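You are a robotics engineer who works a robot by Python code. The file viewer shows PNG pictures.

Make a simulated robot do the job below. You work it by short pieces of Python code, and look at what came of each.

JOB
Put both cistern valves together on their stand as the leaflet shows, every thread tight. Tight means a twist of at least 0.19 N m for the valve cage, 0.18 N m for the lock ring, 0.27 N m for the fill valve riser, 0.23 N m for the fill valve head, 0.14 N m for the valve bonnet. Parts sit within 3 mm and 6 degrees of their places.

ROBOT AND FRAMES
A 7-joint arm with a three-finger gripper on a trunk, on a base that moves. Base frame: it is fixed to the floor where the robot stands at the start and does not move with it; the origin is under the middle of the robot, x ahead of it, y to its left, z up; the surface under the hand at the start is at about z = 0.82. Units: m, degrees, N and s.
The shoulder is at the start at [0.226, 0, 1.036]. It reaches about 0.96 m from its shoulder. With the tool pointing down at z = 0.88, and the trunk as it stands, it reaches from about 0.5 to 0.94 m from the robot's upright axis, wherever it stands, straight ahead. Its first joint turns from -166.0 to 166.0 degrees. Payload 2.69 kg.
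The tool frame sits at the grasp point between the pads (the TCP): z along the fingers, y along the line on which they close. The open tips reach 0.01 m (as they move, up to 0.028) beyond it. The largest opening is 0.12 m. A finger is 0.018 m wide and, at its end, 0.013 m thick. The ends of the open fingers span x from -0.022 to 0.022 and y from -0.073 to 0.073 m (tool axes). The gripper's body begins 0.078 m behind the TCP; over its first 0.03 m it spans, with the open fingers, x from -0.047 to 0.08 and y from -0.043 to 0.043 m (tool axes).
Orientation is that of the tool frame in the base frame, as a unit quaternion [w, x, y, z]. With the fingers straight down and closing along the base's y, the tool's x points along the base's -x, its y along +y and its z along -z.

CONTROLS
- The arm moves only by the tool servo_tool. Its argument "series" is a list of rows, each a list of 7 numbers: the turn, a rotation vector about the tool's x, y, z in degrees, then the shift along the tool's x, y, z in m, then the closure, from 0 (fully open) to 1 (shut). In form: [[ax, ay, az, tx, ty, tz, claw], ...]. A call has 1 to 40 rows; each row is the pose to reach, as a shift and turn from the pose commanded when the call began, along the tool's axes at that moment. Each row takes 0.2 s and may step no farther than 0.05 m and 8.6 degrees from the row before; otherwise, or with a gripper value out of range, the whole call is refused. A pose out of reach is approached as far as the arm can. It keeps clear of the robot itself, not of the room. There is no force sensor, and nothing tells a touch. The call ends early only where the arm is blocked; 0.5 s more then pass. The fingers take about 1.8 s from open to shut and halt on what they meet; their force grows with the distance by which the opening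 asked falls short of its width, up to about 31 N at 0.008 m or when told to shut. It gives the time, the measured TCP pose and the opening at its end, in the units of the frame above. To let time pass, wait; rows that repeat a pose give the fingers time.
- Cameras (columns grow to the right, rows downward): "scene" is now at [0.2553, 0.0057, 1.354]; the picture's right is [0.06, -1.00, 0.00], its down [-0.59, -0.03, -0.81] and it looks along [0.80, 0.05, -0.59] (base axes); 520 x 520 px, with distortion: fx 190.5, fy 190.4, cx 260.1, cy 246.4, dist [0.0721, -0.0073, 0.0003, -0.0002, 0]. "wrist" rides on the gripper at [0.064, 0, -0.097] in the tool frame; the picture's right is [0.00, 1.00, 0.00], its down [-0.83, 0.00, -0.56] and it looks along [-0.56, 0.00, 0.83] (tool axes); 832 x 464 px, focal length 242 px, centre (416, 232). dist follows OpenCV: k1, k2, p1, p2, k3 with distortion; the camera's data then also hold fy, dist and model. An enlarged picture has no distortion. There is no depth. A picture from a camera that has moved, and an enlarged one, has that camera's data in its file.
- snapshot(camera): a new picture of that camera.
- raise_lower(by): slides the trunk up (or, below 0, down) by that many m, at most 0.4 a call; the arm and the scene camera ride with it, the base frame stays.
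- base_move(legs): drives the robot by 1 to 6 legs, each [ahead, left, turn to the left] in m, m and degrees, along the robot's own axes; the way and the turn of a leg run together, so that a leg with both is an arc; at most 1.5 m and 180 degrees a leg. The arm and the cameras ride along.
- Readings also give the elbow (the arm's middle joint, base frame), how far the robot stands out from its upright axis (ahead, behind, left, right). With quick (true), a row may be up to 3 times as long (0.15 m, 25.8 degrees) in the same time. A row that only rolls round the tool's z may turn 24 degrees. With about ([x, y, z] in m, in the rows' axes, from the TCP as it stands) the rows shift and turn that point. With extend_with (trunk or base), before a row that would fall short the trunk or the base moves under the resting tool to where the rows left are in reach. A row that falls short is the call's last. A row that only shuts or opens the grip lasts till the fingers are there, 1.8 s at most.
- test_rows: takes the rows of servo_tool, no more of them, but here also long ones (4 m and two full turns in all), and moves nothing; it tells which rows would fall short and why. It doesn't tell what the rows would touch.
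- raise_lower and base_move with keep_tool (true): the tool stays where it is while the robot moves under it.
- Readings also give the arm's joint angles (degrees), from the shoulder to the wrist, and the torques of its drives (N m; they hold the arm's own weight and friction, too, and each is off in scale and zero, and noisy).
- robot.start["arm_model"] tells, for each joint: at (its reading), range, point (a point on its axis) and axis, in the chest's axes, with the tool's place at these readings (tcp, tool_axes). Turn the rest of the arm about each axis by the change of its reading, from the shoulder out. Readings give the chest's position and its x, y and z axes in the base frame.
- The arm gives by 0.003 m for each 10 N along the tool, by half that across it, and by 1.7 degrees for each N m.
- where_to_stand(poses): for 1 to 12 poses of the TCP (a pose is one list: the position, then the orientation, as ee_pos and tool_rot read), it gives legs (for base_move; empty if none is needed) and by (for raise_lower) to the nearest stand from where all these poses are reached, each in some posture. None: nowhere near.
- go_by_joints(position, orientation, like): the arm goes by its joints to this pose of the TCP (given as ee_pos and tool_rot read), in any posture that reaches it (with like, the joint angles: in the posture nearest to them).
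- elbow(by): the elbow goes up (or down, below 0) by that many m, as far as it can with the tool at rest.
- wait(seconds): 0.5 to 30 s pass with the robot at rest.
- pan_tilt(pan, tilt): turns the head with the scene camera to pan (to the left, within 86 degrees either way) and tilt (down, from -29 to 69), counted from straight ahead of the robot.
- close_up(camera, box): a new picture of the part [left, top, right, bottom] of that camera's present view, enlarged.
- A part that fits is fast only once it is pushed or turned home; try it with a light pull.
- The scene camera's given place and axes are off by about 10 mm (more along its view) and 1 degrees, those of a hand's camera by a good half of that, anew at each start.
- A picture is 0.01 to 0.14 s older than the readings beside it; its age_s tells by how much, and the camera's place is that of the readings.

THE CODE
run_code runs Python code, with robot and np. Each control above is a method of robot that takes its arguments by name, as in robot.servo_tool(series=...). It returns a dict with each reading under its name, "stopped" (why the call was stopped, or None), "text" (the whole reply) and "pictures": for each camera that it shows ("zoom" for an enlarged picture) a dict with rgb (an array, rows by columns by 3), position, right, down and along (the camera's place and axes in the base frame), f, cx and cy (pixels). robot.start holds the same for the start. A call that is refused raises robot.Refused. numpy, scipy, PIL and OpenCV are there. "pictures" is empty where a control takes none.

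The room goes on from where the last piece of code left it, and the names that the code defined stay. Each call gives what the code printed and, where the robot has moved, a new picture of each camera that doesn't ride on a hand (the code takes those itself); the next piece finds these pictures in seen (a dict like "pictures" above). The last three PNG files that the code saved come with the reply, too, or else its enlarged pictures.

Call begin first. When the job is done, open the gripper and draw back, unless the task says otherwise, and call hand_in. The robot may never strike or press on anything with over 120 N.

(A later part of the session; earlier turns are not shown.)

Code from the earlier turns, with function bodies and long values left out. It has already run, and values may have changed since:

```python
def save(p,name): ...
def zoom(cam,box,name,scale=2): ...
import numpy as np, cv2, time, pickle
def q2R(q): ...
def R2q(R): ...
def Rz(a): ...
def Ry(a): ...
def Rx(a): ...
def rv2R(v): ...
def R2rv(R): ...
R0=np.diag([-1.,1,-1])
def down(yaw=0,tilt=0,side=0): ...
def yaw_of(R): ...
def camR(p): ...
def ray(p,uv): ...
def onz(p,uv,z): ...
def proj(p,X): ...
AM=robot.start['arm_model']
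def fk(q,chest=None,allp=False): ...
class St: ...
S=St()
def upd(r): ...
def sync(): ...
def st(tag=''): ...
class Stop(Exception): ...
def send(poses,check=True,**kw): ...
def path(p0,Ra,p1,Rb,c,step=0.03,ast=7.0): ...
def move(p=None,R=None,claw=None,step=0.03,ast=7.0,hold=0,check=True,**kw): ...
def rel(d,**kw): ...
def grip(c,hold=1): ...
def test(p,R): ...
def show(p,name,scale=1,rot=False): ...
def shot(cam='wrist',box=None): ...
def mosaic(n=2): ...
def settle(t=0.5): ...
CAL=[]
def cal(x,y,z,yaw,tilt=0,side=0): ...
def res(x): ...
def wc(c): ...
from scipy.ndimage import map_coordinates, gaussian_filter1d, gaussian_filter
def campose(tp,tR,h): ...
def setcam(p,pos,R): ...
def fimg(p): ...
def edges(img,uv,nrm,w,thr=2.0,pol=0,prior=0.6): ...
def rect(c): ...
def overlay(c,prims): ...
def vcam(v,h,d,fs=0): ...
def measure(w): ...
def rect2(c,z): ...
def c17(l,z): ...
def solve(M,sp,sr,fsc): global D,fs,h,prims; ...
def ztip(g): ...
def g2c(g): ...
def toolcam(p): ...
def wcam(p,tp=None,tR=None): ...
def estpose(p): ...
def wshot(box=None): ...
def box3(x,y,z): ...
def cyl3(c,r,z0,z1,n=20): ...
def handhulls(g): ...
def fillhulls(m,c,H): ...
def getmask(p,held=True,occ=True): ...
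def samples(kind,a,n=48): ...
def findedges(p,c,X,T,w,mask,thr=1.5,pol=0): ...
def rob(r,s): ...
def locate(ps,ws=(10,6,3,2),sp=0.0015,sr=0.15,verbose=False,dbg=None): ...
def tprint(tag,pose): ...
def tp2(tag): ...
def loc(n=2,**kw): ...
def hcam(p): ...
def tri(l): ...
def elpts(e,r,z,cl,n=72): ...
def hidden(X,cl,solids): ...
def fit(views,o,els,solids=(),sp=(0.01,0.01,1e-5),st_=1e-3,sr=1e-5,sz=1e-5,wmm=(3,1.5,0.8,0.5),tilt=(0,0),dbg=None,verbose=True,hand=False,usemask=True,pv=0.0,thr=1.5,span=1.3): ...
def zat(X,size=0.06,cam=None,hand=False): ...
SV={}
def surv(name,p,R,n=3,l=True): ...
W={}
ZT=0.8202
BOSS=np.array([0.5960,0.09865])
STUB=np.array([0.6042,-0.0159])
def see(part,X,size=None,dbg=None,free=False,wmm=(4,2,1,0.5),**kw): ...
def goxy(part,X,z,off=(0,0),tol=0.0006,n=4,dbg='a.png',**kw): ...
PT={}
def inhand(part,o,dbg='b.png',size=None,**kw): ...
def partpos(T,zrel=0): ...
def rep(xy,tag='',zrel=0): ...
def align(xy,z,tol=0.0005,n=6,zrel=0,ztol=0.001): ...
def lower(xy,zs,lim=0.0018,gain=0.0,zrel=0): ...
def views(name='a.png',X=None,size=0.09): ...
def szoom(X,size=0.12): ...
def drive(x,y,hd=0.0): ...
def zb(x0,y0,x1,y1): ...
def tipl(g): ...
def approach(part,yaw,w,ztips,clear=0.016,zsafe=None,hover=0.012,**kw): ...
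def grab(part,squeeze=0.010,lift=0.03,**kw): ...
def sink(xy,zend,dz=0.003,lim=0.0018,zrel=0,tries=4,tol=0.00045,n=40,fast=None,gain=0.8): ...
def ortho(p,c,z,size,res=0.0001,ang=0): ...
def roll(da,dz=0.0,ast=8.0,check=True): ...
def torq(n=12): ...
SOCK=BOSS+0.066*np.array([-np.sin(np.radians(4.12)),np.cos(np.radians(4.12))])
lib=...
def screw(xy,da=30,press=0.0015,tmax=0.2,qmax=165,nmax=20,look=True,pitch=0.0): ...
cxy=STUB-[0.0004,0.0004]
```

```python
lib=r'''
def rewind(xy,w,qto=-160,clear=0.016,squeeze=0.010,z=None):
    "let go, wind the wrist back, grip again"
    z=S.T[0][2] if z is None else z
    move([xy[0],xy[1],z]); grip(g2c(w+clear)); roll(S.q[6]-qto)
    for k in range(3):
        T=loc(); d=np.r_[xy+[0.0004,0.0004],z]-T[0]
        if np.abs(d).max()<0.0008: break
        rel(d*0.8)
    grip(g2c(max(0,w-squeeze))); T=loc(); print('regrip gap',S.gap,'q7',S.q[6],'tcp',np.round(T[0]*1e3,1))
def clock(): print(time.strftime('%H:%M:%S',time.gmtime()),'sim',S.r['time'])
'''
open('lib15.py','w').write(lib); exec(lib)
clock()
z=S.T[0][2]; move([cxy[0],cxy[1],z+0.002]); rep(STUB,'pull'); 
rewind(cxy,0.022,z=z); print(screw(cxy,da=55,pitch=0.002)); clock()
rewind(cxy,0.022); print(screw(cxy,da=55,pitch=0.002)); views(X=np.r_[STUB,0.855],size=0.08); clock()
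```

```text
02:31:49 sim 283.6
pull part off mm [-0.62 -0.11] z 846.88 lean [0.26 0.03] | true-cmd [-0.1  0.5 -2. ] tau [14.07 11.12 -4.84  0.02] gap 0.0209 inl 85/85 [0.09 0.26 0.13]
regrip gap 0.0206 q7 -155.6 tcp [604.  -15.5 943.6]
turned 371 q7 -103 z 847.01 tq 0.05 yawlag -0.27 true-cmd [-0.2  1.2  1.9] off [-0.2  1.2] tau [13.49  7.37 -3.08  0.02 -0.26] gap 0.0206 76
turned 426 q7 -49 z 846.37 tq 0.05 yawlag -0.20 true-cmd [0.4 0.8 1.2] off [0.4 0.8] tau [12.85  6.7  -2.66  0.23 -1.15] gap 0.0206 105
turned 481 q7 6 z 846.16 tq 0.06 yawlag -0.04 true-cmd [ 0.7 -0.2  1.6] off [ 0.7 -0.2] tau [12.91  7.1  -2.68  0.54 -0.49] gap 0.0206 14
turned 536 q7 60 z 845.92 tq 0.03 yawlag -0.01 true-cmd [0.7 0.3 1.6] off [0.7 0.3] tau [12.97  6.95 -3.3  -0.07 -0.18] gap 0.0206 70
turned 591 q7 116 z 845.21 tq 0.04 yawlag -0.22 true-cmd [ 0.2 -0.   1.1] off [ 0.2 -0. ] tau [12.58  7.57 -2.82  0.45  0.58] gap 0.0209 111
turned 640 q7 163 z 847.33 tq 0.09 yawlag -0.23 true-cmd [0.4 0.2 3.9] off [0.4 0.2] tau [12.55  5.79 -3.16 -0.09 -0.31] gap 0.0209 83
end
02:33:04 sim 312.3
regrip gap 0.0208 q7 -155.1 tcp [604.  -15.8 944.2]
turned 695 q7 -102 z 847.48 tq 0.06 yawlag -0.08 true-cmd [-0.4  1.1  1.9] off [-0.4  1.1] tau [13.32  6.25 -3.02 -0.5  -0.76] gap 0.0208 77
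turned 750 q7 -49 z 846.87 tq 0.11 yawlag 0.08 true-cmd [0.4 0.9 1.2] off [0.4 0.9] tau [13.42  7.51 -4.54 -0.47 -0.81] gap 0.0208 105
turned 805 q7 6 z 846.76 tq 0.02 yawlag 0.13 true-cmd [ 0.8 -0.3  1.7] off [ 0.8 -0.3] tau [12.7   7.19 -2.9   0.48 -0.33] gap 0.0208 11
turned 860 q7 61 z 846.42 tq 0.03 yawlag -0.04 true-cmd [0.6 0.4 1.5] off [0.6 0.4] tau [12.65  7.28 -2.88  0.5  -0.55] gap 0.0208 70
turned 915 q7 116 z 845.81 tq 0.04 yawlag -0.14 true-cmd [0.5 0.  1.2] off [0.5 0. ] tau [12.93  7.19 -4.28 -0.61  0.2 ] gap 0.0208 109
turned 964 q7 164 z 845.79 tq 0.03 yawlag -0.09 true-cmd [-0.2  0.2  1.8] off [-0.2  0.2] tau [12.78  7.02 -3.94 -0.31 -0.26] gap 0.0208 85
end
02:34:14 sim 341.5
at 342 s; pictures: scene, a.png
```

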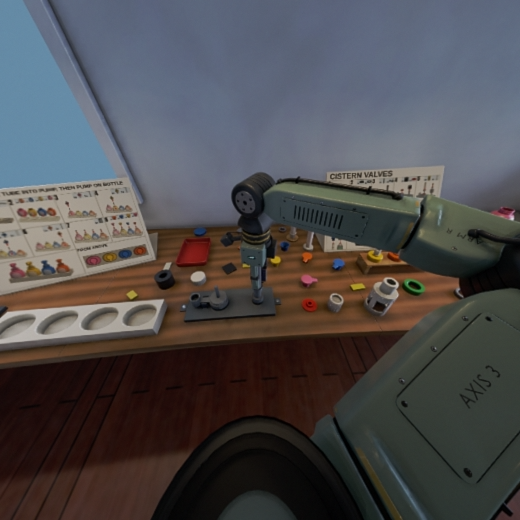

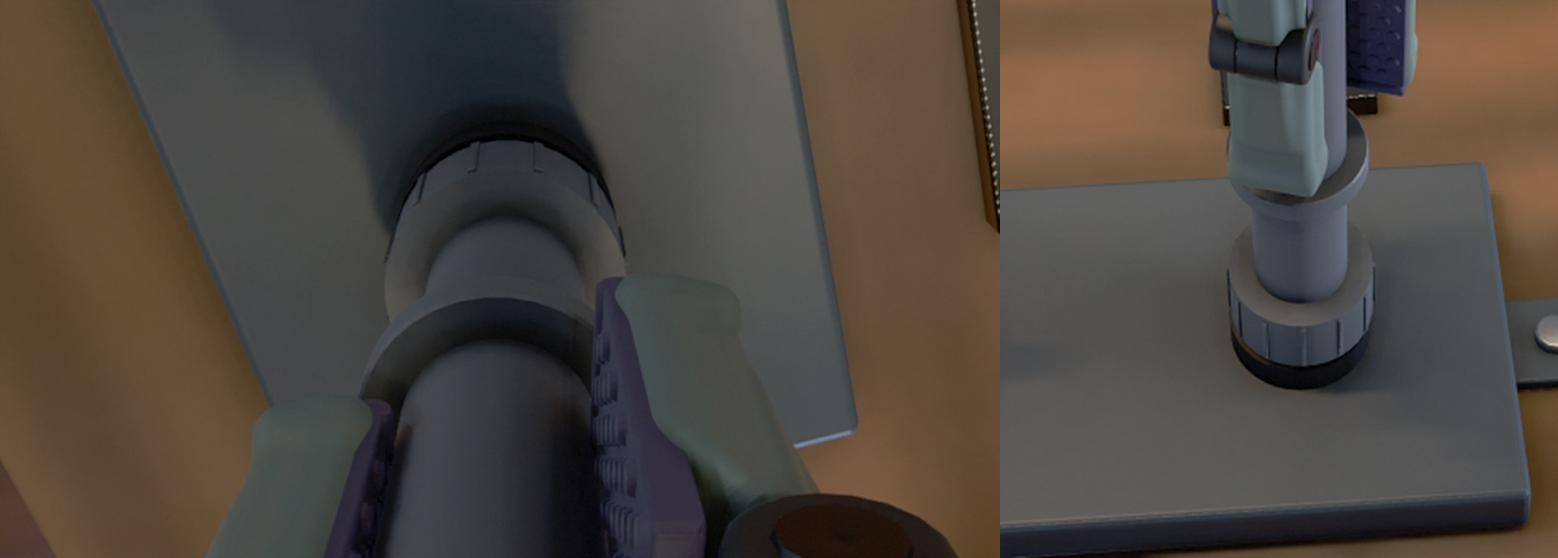

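```python
rewind(cxy,0.022); print(screw(cxy,da=40,pitch=0.002,nmax=3)); print(screw(cxy,da=12,pitch=0.002,look=False)); views(X=np.r_[STUB,0.855],size=0.08); print(torq(12))
```

```text
regrip gap 0.0211 q7 -155.4 tcp [604.1 -15.8 943.1]
turned 1004 q7 -117 z 847.04 tq 0.07 yawlag 0.33 true-cmd [0.4 1.6 2.4] off [0.4 1.6] tau [13.78  7.36 -5.08 -1.29 -0.48] gap 0.0211 88
turned 1044 q7 -78 z 845.93 tq 0.04 yawlag 0.19 true-cmd [-0.   0.7  0.6] off [-0.   0.7] tau [13.83  8.08 -5.23 -1.13 -0.42] gap 0.0211 65
turned 1084 q7 -39 z 845.80 tq 0.04 yawlag -0.15 true-cmd [0.6 0.9 1.6] off [0.6 0.9] tau [13.03  7.2  -3.8  -0.11 -0.21] gap 0.0211 102
steps
turned 1096 q7 -27 z 942.1 tq 0.10
turned 1108 q7 -15 z 942.0 tq 0.04
turned 1120 q7 -2 z 942.0 tq 0.02
turned 1132 q7 9 z 941.9 tq 0.06
turned 1144 q7 21 z 941.8 tq 0.00
turned 1156 q7 33 z 941.8 tq 0.04
turned 1168 q7 45 z 941.7 tq 0.05
turned 1180 q7 57 z 941.8 tq 0.08
turned 1192 q7 70 z 941.8 tq 0.04
turned 1204 q7 81 z 941.7 tq 0.07
turned 1216 q7 94 z 941.7 tq 0.07
turned 1228 q7 105 z 941.6 tq 0.04
turned 1240 q7 118 z 941.5 tq 0.04
turned 1252 q7 129 z 941.5 tq 0.07
turned 1264 q7 141 z 941.4 tq 0.03
turned 1276 q7 153 z 941.3 tq 0.01
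turned 1287 q7 164 z 941.3 tq 0.11
end
(array([-1.1675, 12.0742,  6.6867, -2.9933,  0.1292,  0.4167, -0.0208]), array([0.2368, 0.2403, 0.3509, 0.3161, 0.056 , 0.0361, 0.0348]))
at 392 s; pictures: scene, a.png
```

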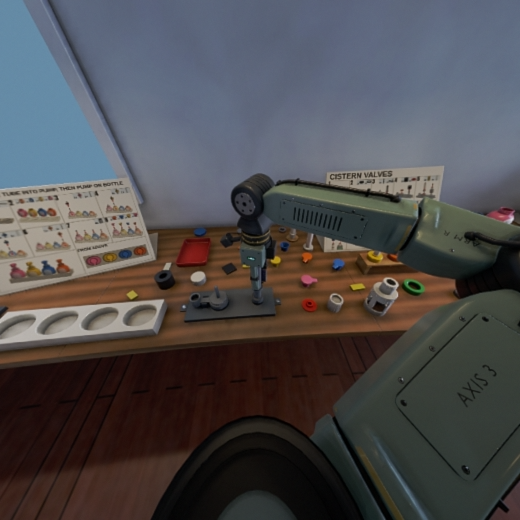

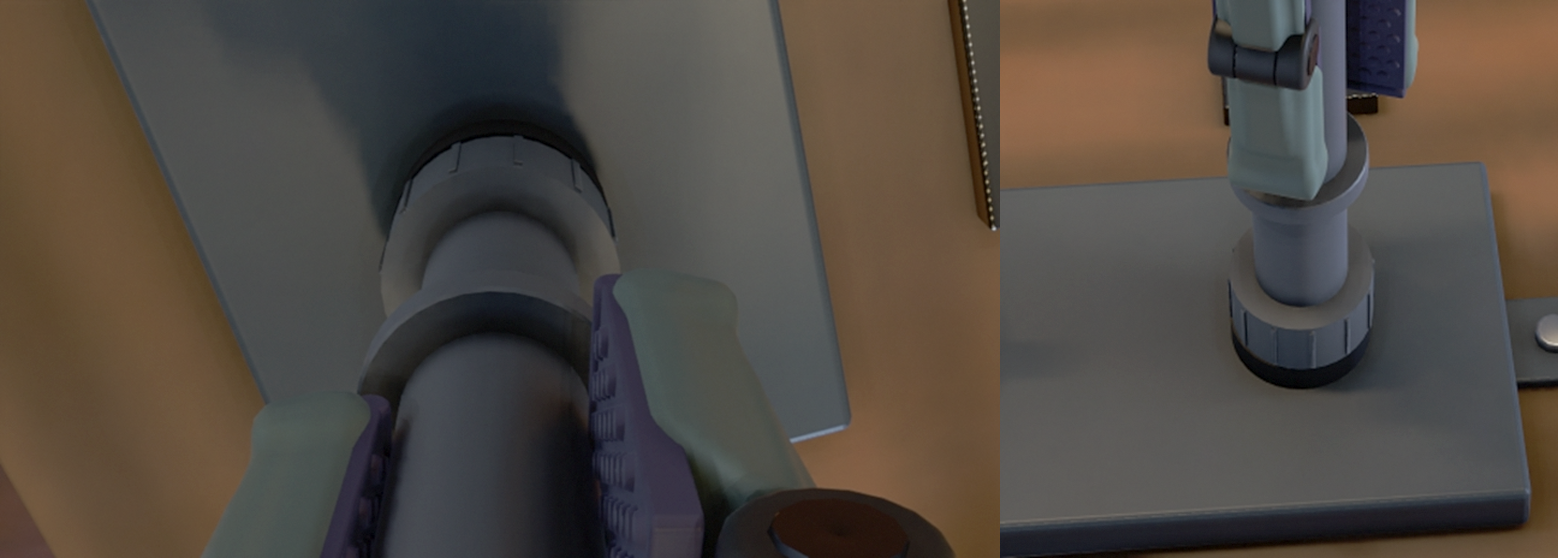

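```python
T=loc(3); f=fit([S.m],np.r_[STUB,0.842],PT['riser']['els'],PT['riser']['solids'],sp=(0.001,0.001,0.003),wmm=(2.5,1.2,0.6))
rewind(cxy,0.022); rel([0,0,-0.001]); print(screw(cxy,da=10,pitch=0.002,look=False,nmax=35)); views(X=np.r_[STUB,0.855],size=0.08); print(torq(12))
```

```text
numpy/_core/fromnumeric.py:3860: RuntimeWarning: Mean of empty slice.
  return _methods._mean(a, axis=axis, dtype=dtype,
numpy/_core/_methods.py:144: RuntimeWarning: invalid value encountered in scalar divide
  ret = ret.dtype.type(ret / rcount)
fit o [604.2 -15.9 842. ] sd [1. 1. 3.] tilt [0. 0.] [0. 0.] inl 0/0 med nan
    [('far', 10.5, 145.6, 0, 0), ('all', 7.25, 145.0, 0, 0), ('cyl', 10.93, 66.0, 0, 0), ('cyl', 10.85, 24.0, 0, 0), ('near', 16.88, 0.0, 0, 0), ('far', 16.0, 59.42, 0, 0), ('near', 15.82, 54.17, 0, 0), ('far', 17.0, 15.9, 0, 0)]
regrip gap 0.0212 q7 -155.4 tcp [604.5 -15.3 941.8]
turned 1297 q7 -145 z 942.3 tq 0.04
turned 1307 q7 -136 z 942.2 tq 0.03
turned 1317 q7 -126 z 942.2 tq 0.06
turned 1327 q7 -117 z 942.1 tq 0.06
turned 1337 q7 -107 z 942.0 tq -0.01
turned 1347 q7 -98 z 942.0 tq 0.07
turned 1357 q7 -88 z 941.4 tq 0.04
turned 1367 q7 -79 z 941.4 tq 0.06
turned 1377 q7 -70 z 941.3 tq 0.08
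turned 1387 q7 -59 z 941.3 tq 0.04
turned 1397 q7 -49 z 941.2 tq 0.04
turned 1407 q7 -40 z 941.2 tq 0.13
turned 1417 q7 -30 z 941.1 tq 0.14
turned 1427 q7 -20 z 941.1 tq 0.15
turned 1437 q7 -9 z 941.1 tq 0.19
turned 1447 q7 0 z 941.0 tq 0.23
torque
(array([ 0.195 , 12.5608,  6.1675, -3.4142,  0.0208, -0.3017,  0.1   ]), array([0.2642, 0.2555, 0.2593, 0.3274, 0.0281, 0.0513, 0.04  ]))
at 435 s; pictures: scene, a.png
```

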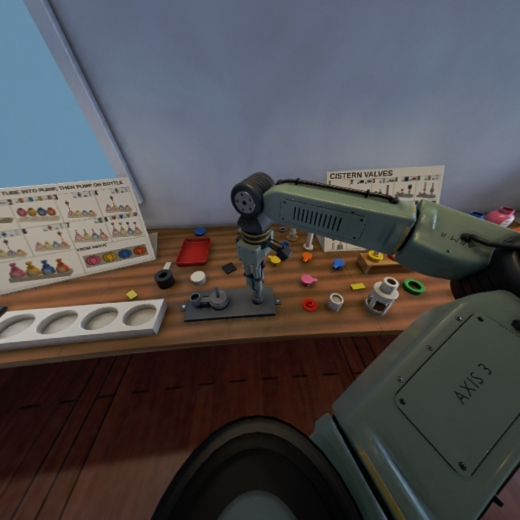

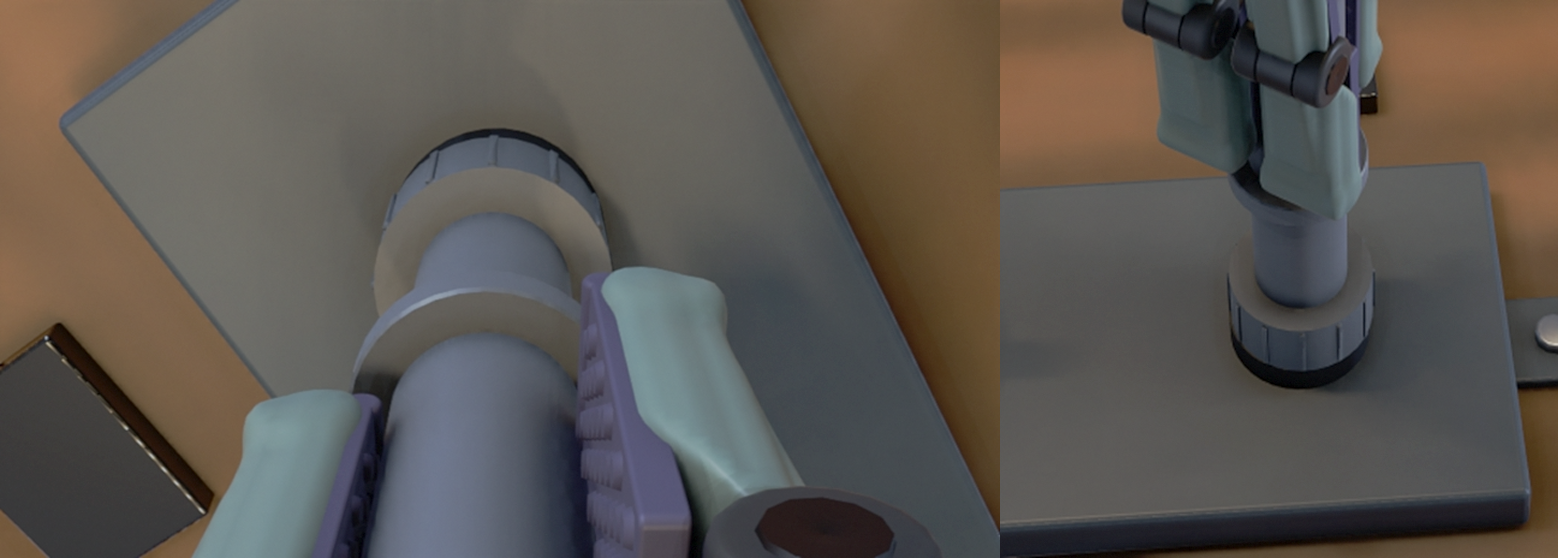

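```python
lib=r'''
def band(r,z0,z1,o=(0,0),half=50,p=None):
    "brightness along a ribbed band, in the hand frame; angles in degrees, anticlockwise from above, 0 toward the camera"
    if p is None: p=zat([o[0]-r*0.8,o[1],(z0+z1)/2],0.035,hand=True)
    th=np.radians(np.arange(-half,half+0.01,0.25))+np.pi; zz=np.linspace(z0,z1,12)
    X=np.array([(o[0]+r*np.cos(t),o[1]+r*np.sin(t),z) for z in zz for t in th]); uv=proj(hcam(p),X)
    g=p['rgb'].astype(float).mean(2); v=map_coordinates(g,[uv[:,1],uv[:,0]],order=1).reshape(12,-1).mean(0)
    return gaussian_filter1d(v,1.5)-gaussian_filter1d(v,14),p
def bshift(a,b,mx=9):
    n=int(mx*4); a=a[n:-n]; cs=[np.corrcoef(a,b[n+k:len(b)-n+k])[0,1] for k in range(-n,n+1)]; i=int(np.argmax(cs)); return (i-n)/4,cs[i]
def tighten(target,bd,da=6,n=20,mx=None):
    a,p=band(*bd); ims=[p]; tot=0
    for i in range(n):
        if S.q[6]+da>168: print('wrist at its end'); break
        move(R=Rz(-da)@S.cR); S.turned+=da; t1=S.tau[6]-S.t0; T=[t1]
        for k in range(7): upd(robot.servo_tool(series=[[0,0,0,0,0,0,S.claw]])); T.append(S.tau[6]-S.t0)
        b,p=band(*bd); s,c=bshift(a,b,mx or da+2); a=b; tot+=s
        print('turned %d q7 %.0f tq first %.2f mean %.3f late %.3f slip %.2f (%.2f) sum %.1f gap'%(S.turned,S.q[6],t1,np.mean(T),np.mean(T[4:]),s,c,tot),S.gap)
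        if np.mean(T)>target or (i>1 and s>da*0.7 and c>0.6 and sp_>da*0.7): break
        sp_=s
    show(np.vstack([ims[0]['rgb'],p['rgb']]),'b.png')
'''
open('lib16.py','w').write(lib); exec(lib)
T=loc(); zn=0.8415-T[0][2]
tighten(0.42,(0.0172,zn+0.004,zn+0.013),n=14)
```

```text
turned 1453 q7 6 tq first 0.37 mean 0.206 late 0.115 slip 2.25 (0.98) sum 2.2 gap 0.0211
turned 1459 q7 12 tq first 0.41 mean 0.245 late 0.185 slip 5.50 (0.95) sum 7.8 gap 0.0211
turned 1465 q7 18 tq first 0.27 mean 0.150 late 0.098 slip 5.25 (0.97) sum 13.0 gap 0.0209
at 443 s; pictures: scene, b.png
```

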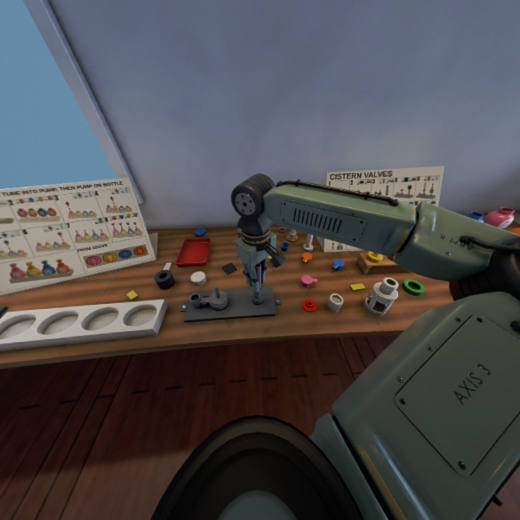

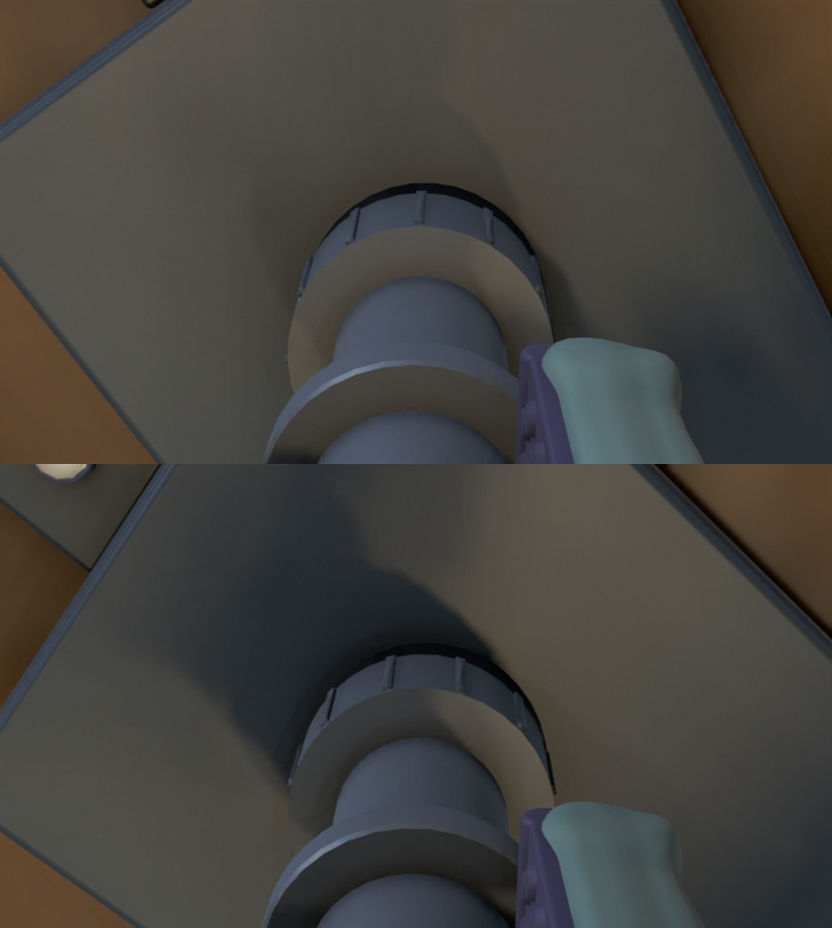

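```python
bd=(0.0172,zn+0.004,zn+0.013); a,_=band(*bd); A=[]
for i in range(10):
    move(R=Rz(-6)@S.cR); A.append(S.tau[6]); b,_=band(*bd); s,c=bshift(a,b,8); a=b; print(S.tau[6],s,round(c,2),S.r['time'])
T=loc(); move([cxy[0],cxy[1],T[0][2]]); grip(g2c(0.04)); B=[]
for i in range(10):
    move(R=Rz(-6)@S.cR); B.append(S.tau[6])
print(np.mean(A),np.std(A),np.mean(B),np.std(B),S.q)
S.held=[]; T=loc(3); f=fit([S.m],np.r_[STUB,0.842],PT['riser']['els'],PT['riser']['solids'],sp=(0.001,0.001,0.003),wmm=(2.5,1.2,0.6),dbg='a.png',span=1.1)
```

```text
0.4 4.75 0.99 443.6
0.3 3.25 0.98 444.3
0.45 4.25 0.96 444.9
0.46 6.25 0.97 445.5
0.24 6.75 0.95 446.1
0.43 5.75 0.99 446.7
0.3 5.25 0.96 447.3
0.37 6.25 0.93 447.9
0.22 5.0 0.9 448.4
0.42 4.0 0.95 448.9
0.359 0.08336066218546972 -0.008 0.05114684741017769 [ 64.5 109.2 -76.3 123.9 113.6 -90.1 138.5]
fit o [604.05 -15.67 841.63] sd [0.02 0.05 0.04] tilt [0. 0.] [0. 0.] inl 175/228 med 0.107
    [('far', 10.5, 145.6, 23, 38), ('all', 7.25, 145.0, 66, 72), ('cyl', 10.93, 66.0, 30, 31), ('cyl', 10.85, 24.0, 3, 4), ('near', 16.88, 0.0, 8, 27), ('far', 16.0, 59.42, 12, 21), ('near', 15.82, 54.17, 20, 22), ('far', 17.0, 15.9, 13, 13)]
at 456 s; pictures: scene, a.png
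```

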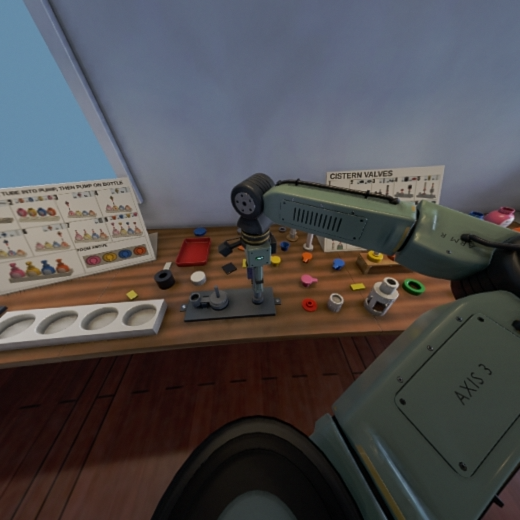

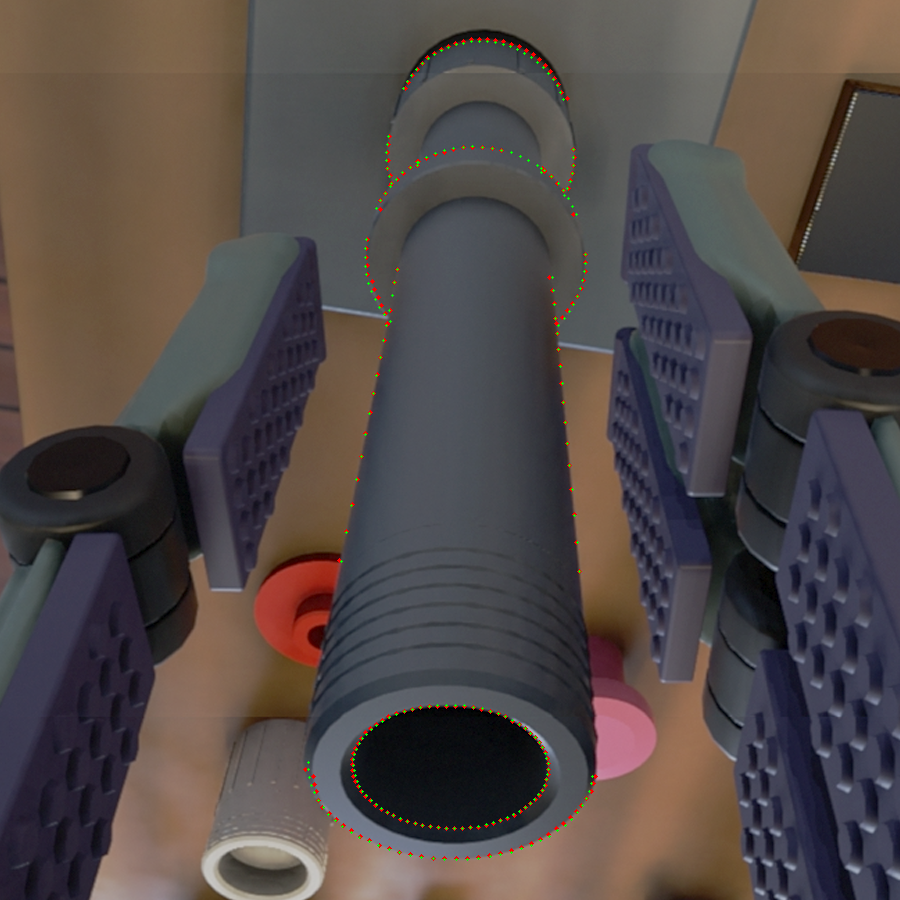

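```python
lib=r'''
OBS={}
def ik(q,p,R,chest,it=30):
    q=np.array(q,float); lo=np.array(AM['range'])[:,0]; hi=np.array(AM['range'])[:,1]
    for i in range(it):
        P_,R_,pts,axs=fk(q,chest,True); e=np.r_[p-P_,np.radians(R2rv(R@R_.T))]
        if np.abs(e).max()<1e-4: break
        J=np.r_[np.cross(axs,P_-pts).T,axs.T]; dq=np.degrees(J.T@np.linalg.solve(J@J.T+1e-5*np.eye(6),e)); q=np.clip(q+np.clip(dq,-10,10),lo,hi)
    return q,np.abs(e).max()
def armgap(q,chest=None):
    P_,R_,pts,axs=fk(q,chest or S.chest,True); out=[]
    segs=[('upper',pts[1],pts[3],0.07),('fore',pts[3],pts[4],0.065),('fore',pts[4],pts[5],0.05),('wrist',pts[5],P_-R_[:,2]*0.16,0.045)]
    for n,(c,r,zt) in OBS.items():
        for sn,a,b,rr in segs:
            X=a+(b-a)*np.linspace(0,1,20)[:,None]; dh=np.maximum(0,np.hypot(*(X[:,:2]-c).T)-r); dv=np.maximum(0,X[:,2]-zt)
            out.append((round(float(np.hypot(dh,dv).min()-rr),3),sn,n))
    return min(out)
def plan(ways):
    "least clearance of the arm along straight ways [(p,R),...], with the posture guessed"
    q=S.q.copy(); p0,Ra=S.cp,S.cR; worst=(9,)
    for p1,Rb in ways:
        for p,R,c in path(p0,Ra,p1,Rb,0):
            q,e=ik(q,p,R,S.chest); worst=min(worst,armgap(q))
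        print('  at',np.round(p1,3),'q',np.round(q),'err %.3f'%e,'gap',armgap(q)); p0,Ra=p1,Rb
    print('  worst',worst); return worst
'''
open('lib17.py','w').write(lib); exec(lib)
OBS.update(fill=(STUB,0.03,0.99),flush=(BOSS,0.03,0.915),cage=(np.array([0.593,-0.364]),0.03,0.94),lift=(np.array([0.859,-0.216]),0.02,0.945),oft=(np.array([0.929,-0.162]),0.02,0.96))
move([STUB[0],STUB[1],1.05],step=0.015); move([0.60,0.0,1.06],down(0),claw=0); st(); print(armgap(S.q))
vs=[CAL[17],CAL[3],CAL[5],CAL[0],CAL[7],CAL[4]]
f=fit(vs,[0.6817,0.2923,ZT],[('far',25.8,42.2),('all',11.8,41.2),('near',25.8,0),('cyl',25.8,5,38)],sr=0.001,sz=[0.002,0.002,1e-5,1e-5],pv=0.0004,dbg='a.png',wmm=(2,1,0.5)); PT['float']=dict(els=f['els'],o=f['o'])
vs=[SV['m1'],SV['r1'],SV['r2'],SV['r4'],CAL[1],CAL[5]]
f=fit(vs,np.r_[W['red'][:2],ZT],[('far',22,3),('near',22,0),('all',5.6,10),('all',10,11)],[(10,3,11)],sr=0.002,sz=[0.002,1e-5,0.003,0.003],pv=0.0004,dbg='b.png'); PT['red']=dict(els=f['els'],o=f['o'])
f=fit(vs,np.r_[W['head'][:2],ZT],[('far',18,42),('near',19,0),('all',13.5,42),('cyl',19,4,26)],[(18,0,41)],sr=0.002,sz=[0.003,1e-5,0.003,1e-5],pv=0.0004,dbg='c.png'); PT['head']=dict(els=f['els'],o=f['o'])
```

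```text
t=460 p [0.6024 0.0017 1.0592] yaw -0.0 err mm [ 2.4  1.7 -0.8] deg [0.   0.11 0.  ] gap 0.1202 q [  57.4  108.5  -59.9  113.3  120.5 -108.2   66. ] stop None
(0.185, 'wrist', 'fill')
fit o [681.8  292.66 820.2 ] sd [0.18 0.26 0.  ] tilt [0. 0.] [0. 0.] inl 630/712 med 0.039
    [('far', 25.76, 41.84, 114, 114), ('all', 11.63, 40.37, 234, 305), ('near', 25.72, 0.0, 150, 150), ('cyl', 25.68, 5.0, 132, 143)]
fit o [ 596.64 -173.8   820.2 ] sd [0.16 0.17 0.  ] tilt [0. 0.] [0. 0.] inl 585/646 med 0.038
    [('far', 22.14, 0.24, 224, 224), ('near', 22.02, 0.0, 191, 191), ('all', 5.6, 10.0, 0, 0), ('all', 9.79, 7.13, 170, 231)]
fit o [ 592.84 -245.2   820.2 ] sd [0.16 0.17 0.  ] tilt [0. 0.] [0. 0.] inl 809/965 med 0.064
    [('far', 17.9, 41.63, 177, 183), ('near', 17.72, 0.0, 156, 194), ('all', 13.36, 41.17, 340, 396), ('cyl', 17.98, 4.0, 136, 192)]
at 460 s; pictures: scene, a.png, b.png, c.png
```

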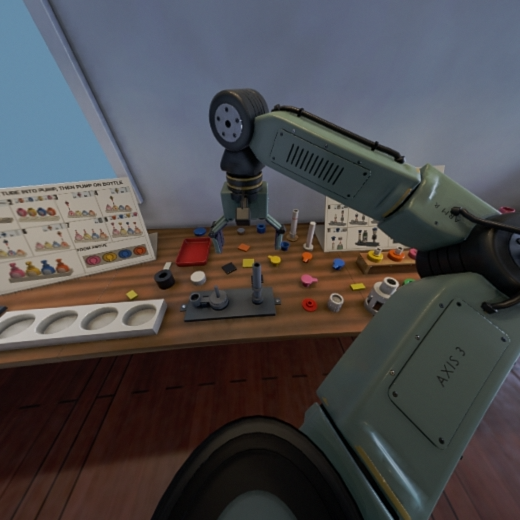

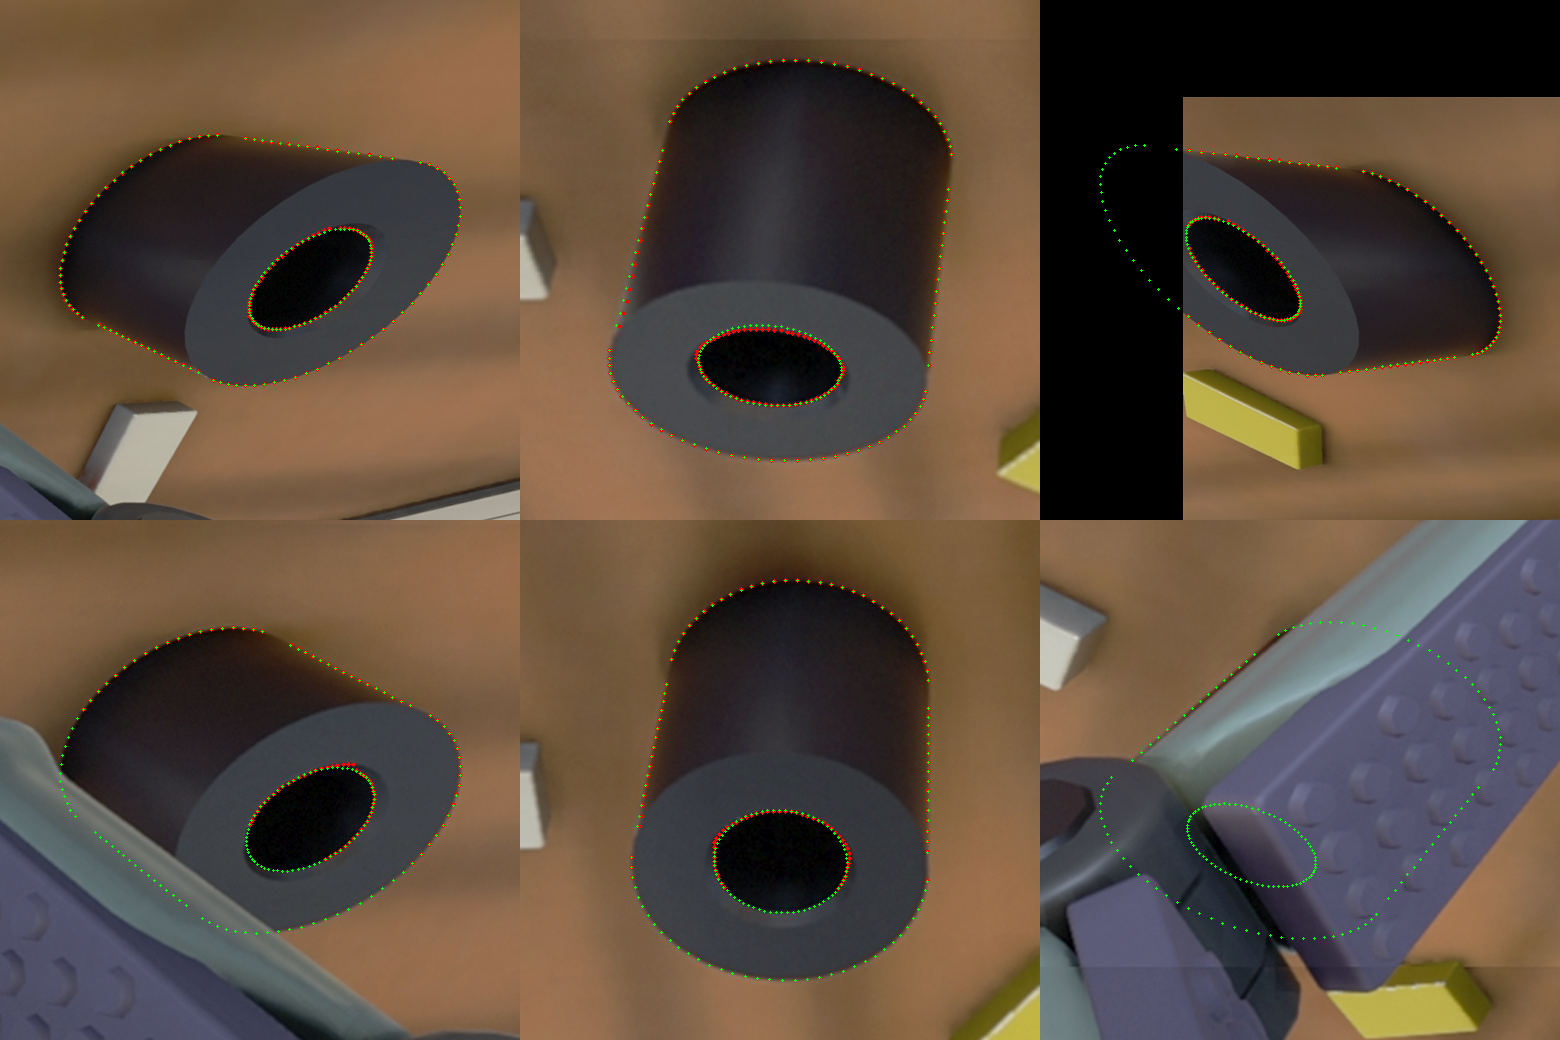

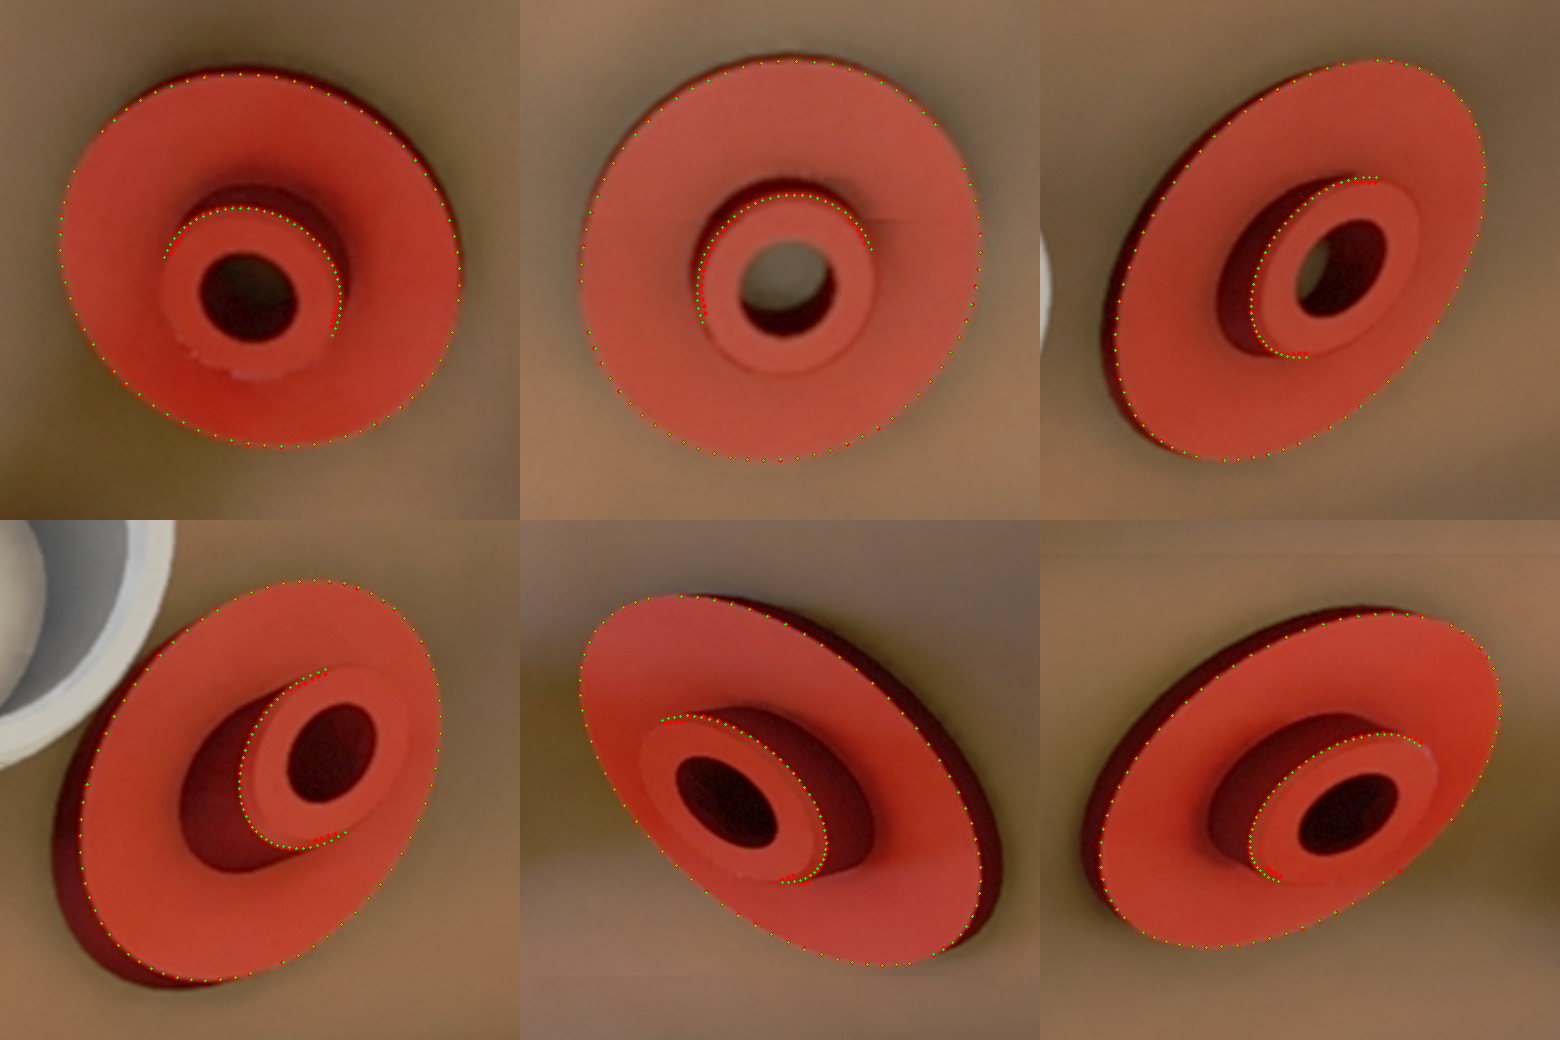

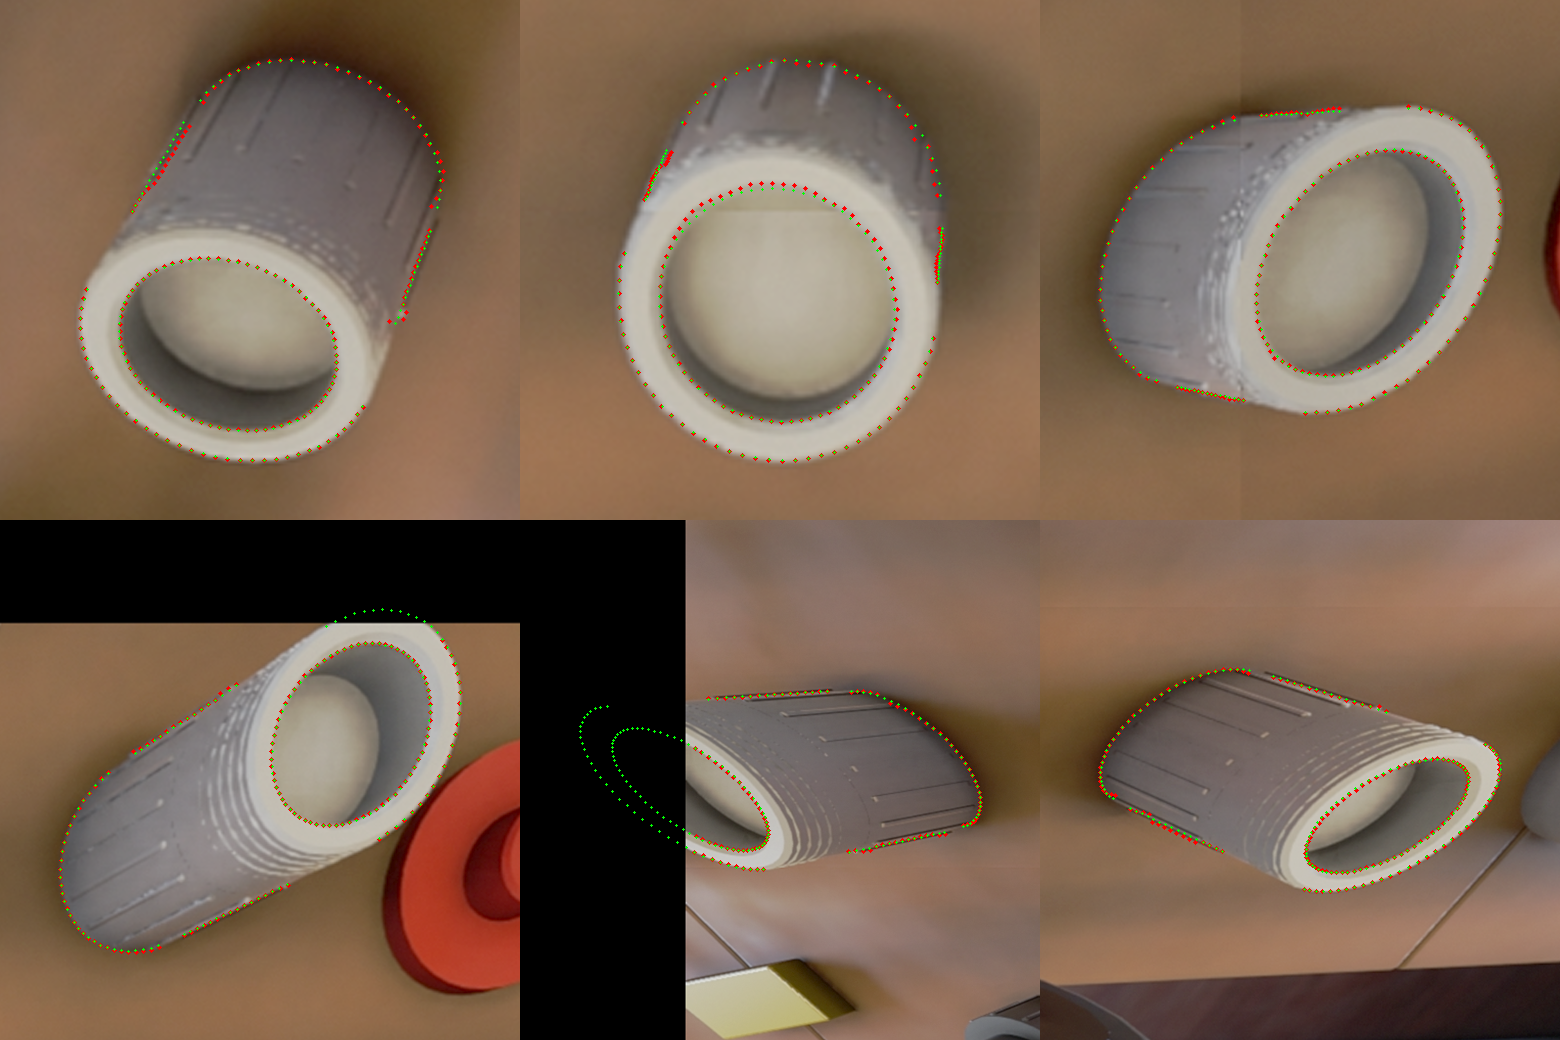

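```python
f=fit(vs,PT['red']['o'],[('all',21.8,3.3),('all',5.5,11),('near',9.7,10.3)],[(9.6,3,10)],sr=0.001,sz=[0.002,0.002,0.002],pv=0.0004,dbg='c.png',wmm=(1.5,0.8,0.5)); PT['red']=dict(els=f['els'],o=f['o'],solids=[(9.6,3,10)])
plan([([0.597,-0.174,1.04],down(0)),([0.597,-0.174,0.85],down(0))])
move([0.597,-0.174,1.05],down(0),claw=g2c(0.036))
approach(PT['red'],0,0.0194,PT['red']['els'][0][2]*1e-3+0.0012,zsafe=0.95,wmm=(3,1.2,0.6))
```

```text
fit o [ 596.69 -173.75  820.2 ] sd [0.16 0.17 0.  ] tilt [0. 0.] [0. 0.] inl 1026/1061 med 0.033
    [('all', 22.01, 2.94, 432, 432), ('all', 5.29, 10.98, 432, 432), ('near', 9.82, 9.92, 162, 197)]
  at [ 0.597 -0.174  1.04 ] q [  77.   99.  -58.  112.  112. -115.   42.] err 0.000 gap (0.201, 'wrist', 'fill')
  at [ 0.597 -0.174  0.85 ] q [  82.   83.  -78.  124.   91. -103.   41.] err 0.000 gap (0.085, 'wrist', 'fill')
  worst (0.085, 'wrist', 'fill')
fit o [ 596.43 -174.74  820.2 ] sd [0.02 0.02 0.  ] tilt [0. 0.] [0. 0.] inl 150/156 med 0.027
    [('all', 22.08, 2.94, 53, 55), ('all', 5.45, 10.98, 72, 72), ('near', 10.02, 9.92, 25, 29)]
  offset mm [-0.86 -1.04  1.56]
fit o [ 596.73 -174.6   820.2 ] sd [0.02 0.02 0.  ] tilt [0. 0.] [0. 0.] inl 153/157 med 0.024
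    [('all', 22.07, 2.94, 54, 55), ('all', 5.44, 10.98, 72, 72), ('near', 10.0, 9.92, 27, 30)]
  offset mm [ 0.53  0.54 -1.09]
q [ 84.1  96.8 -80.9 123.5 100.6 -93.9  40.3] elbow [0.304, -0.3818, 1.0789]
at 465 s; pictures: scene, c.png, a.png
```

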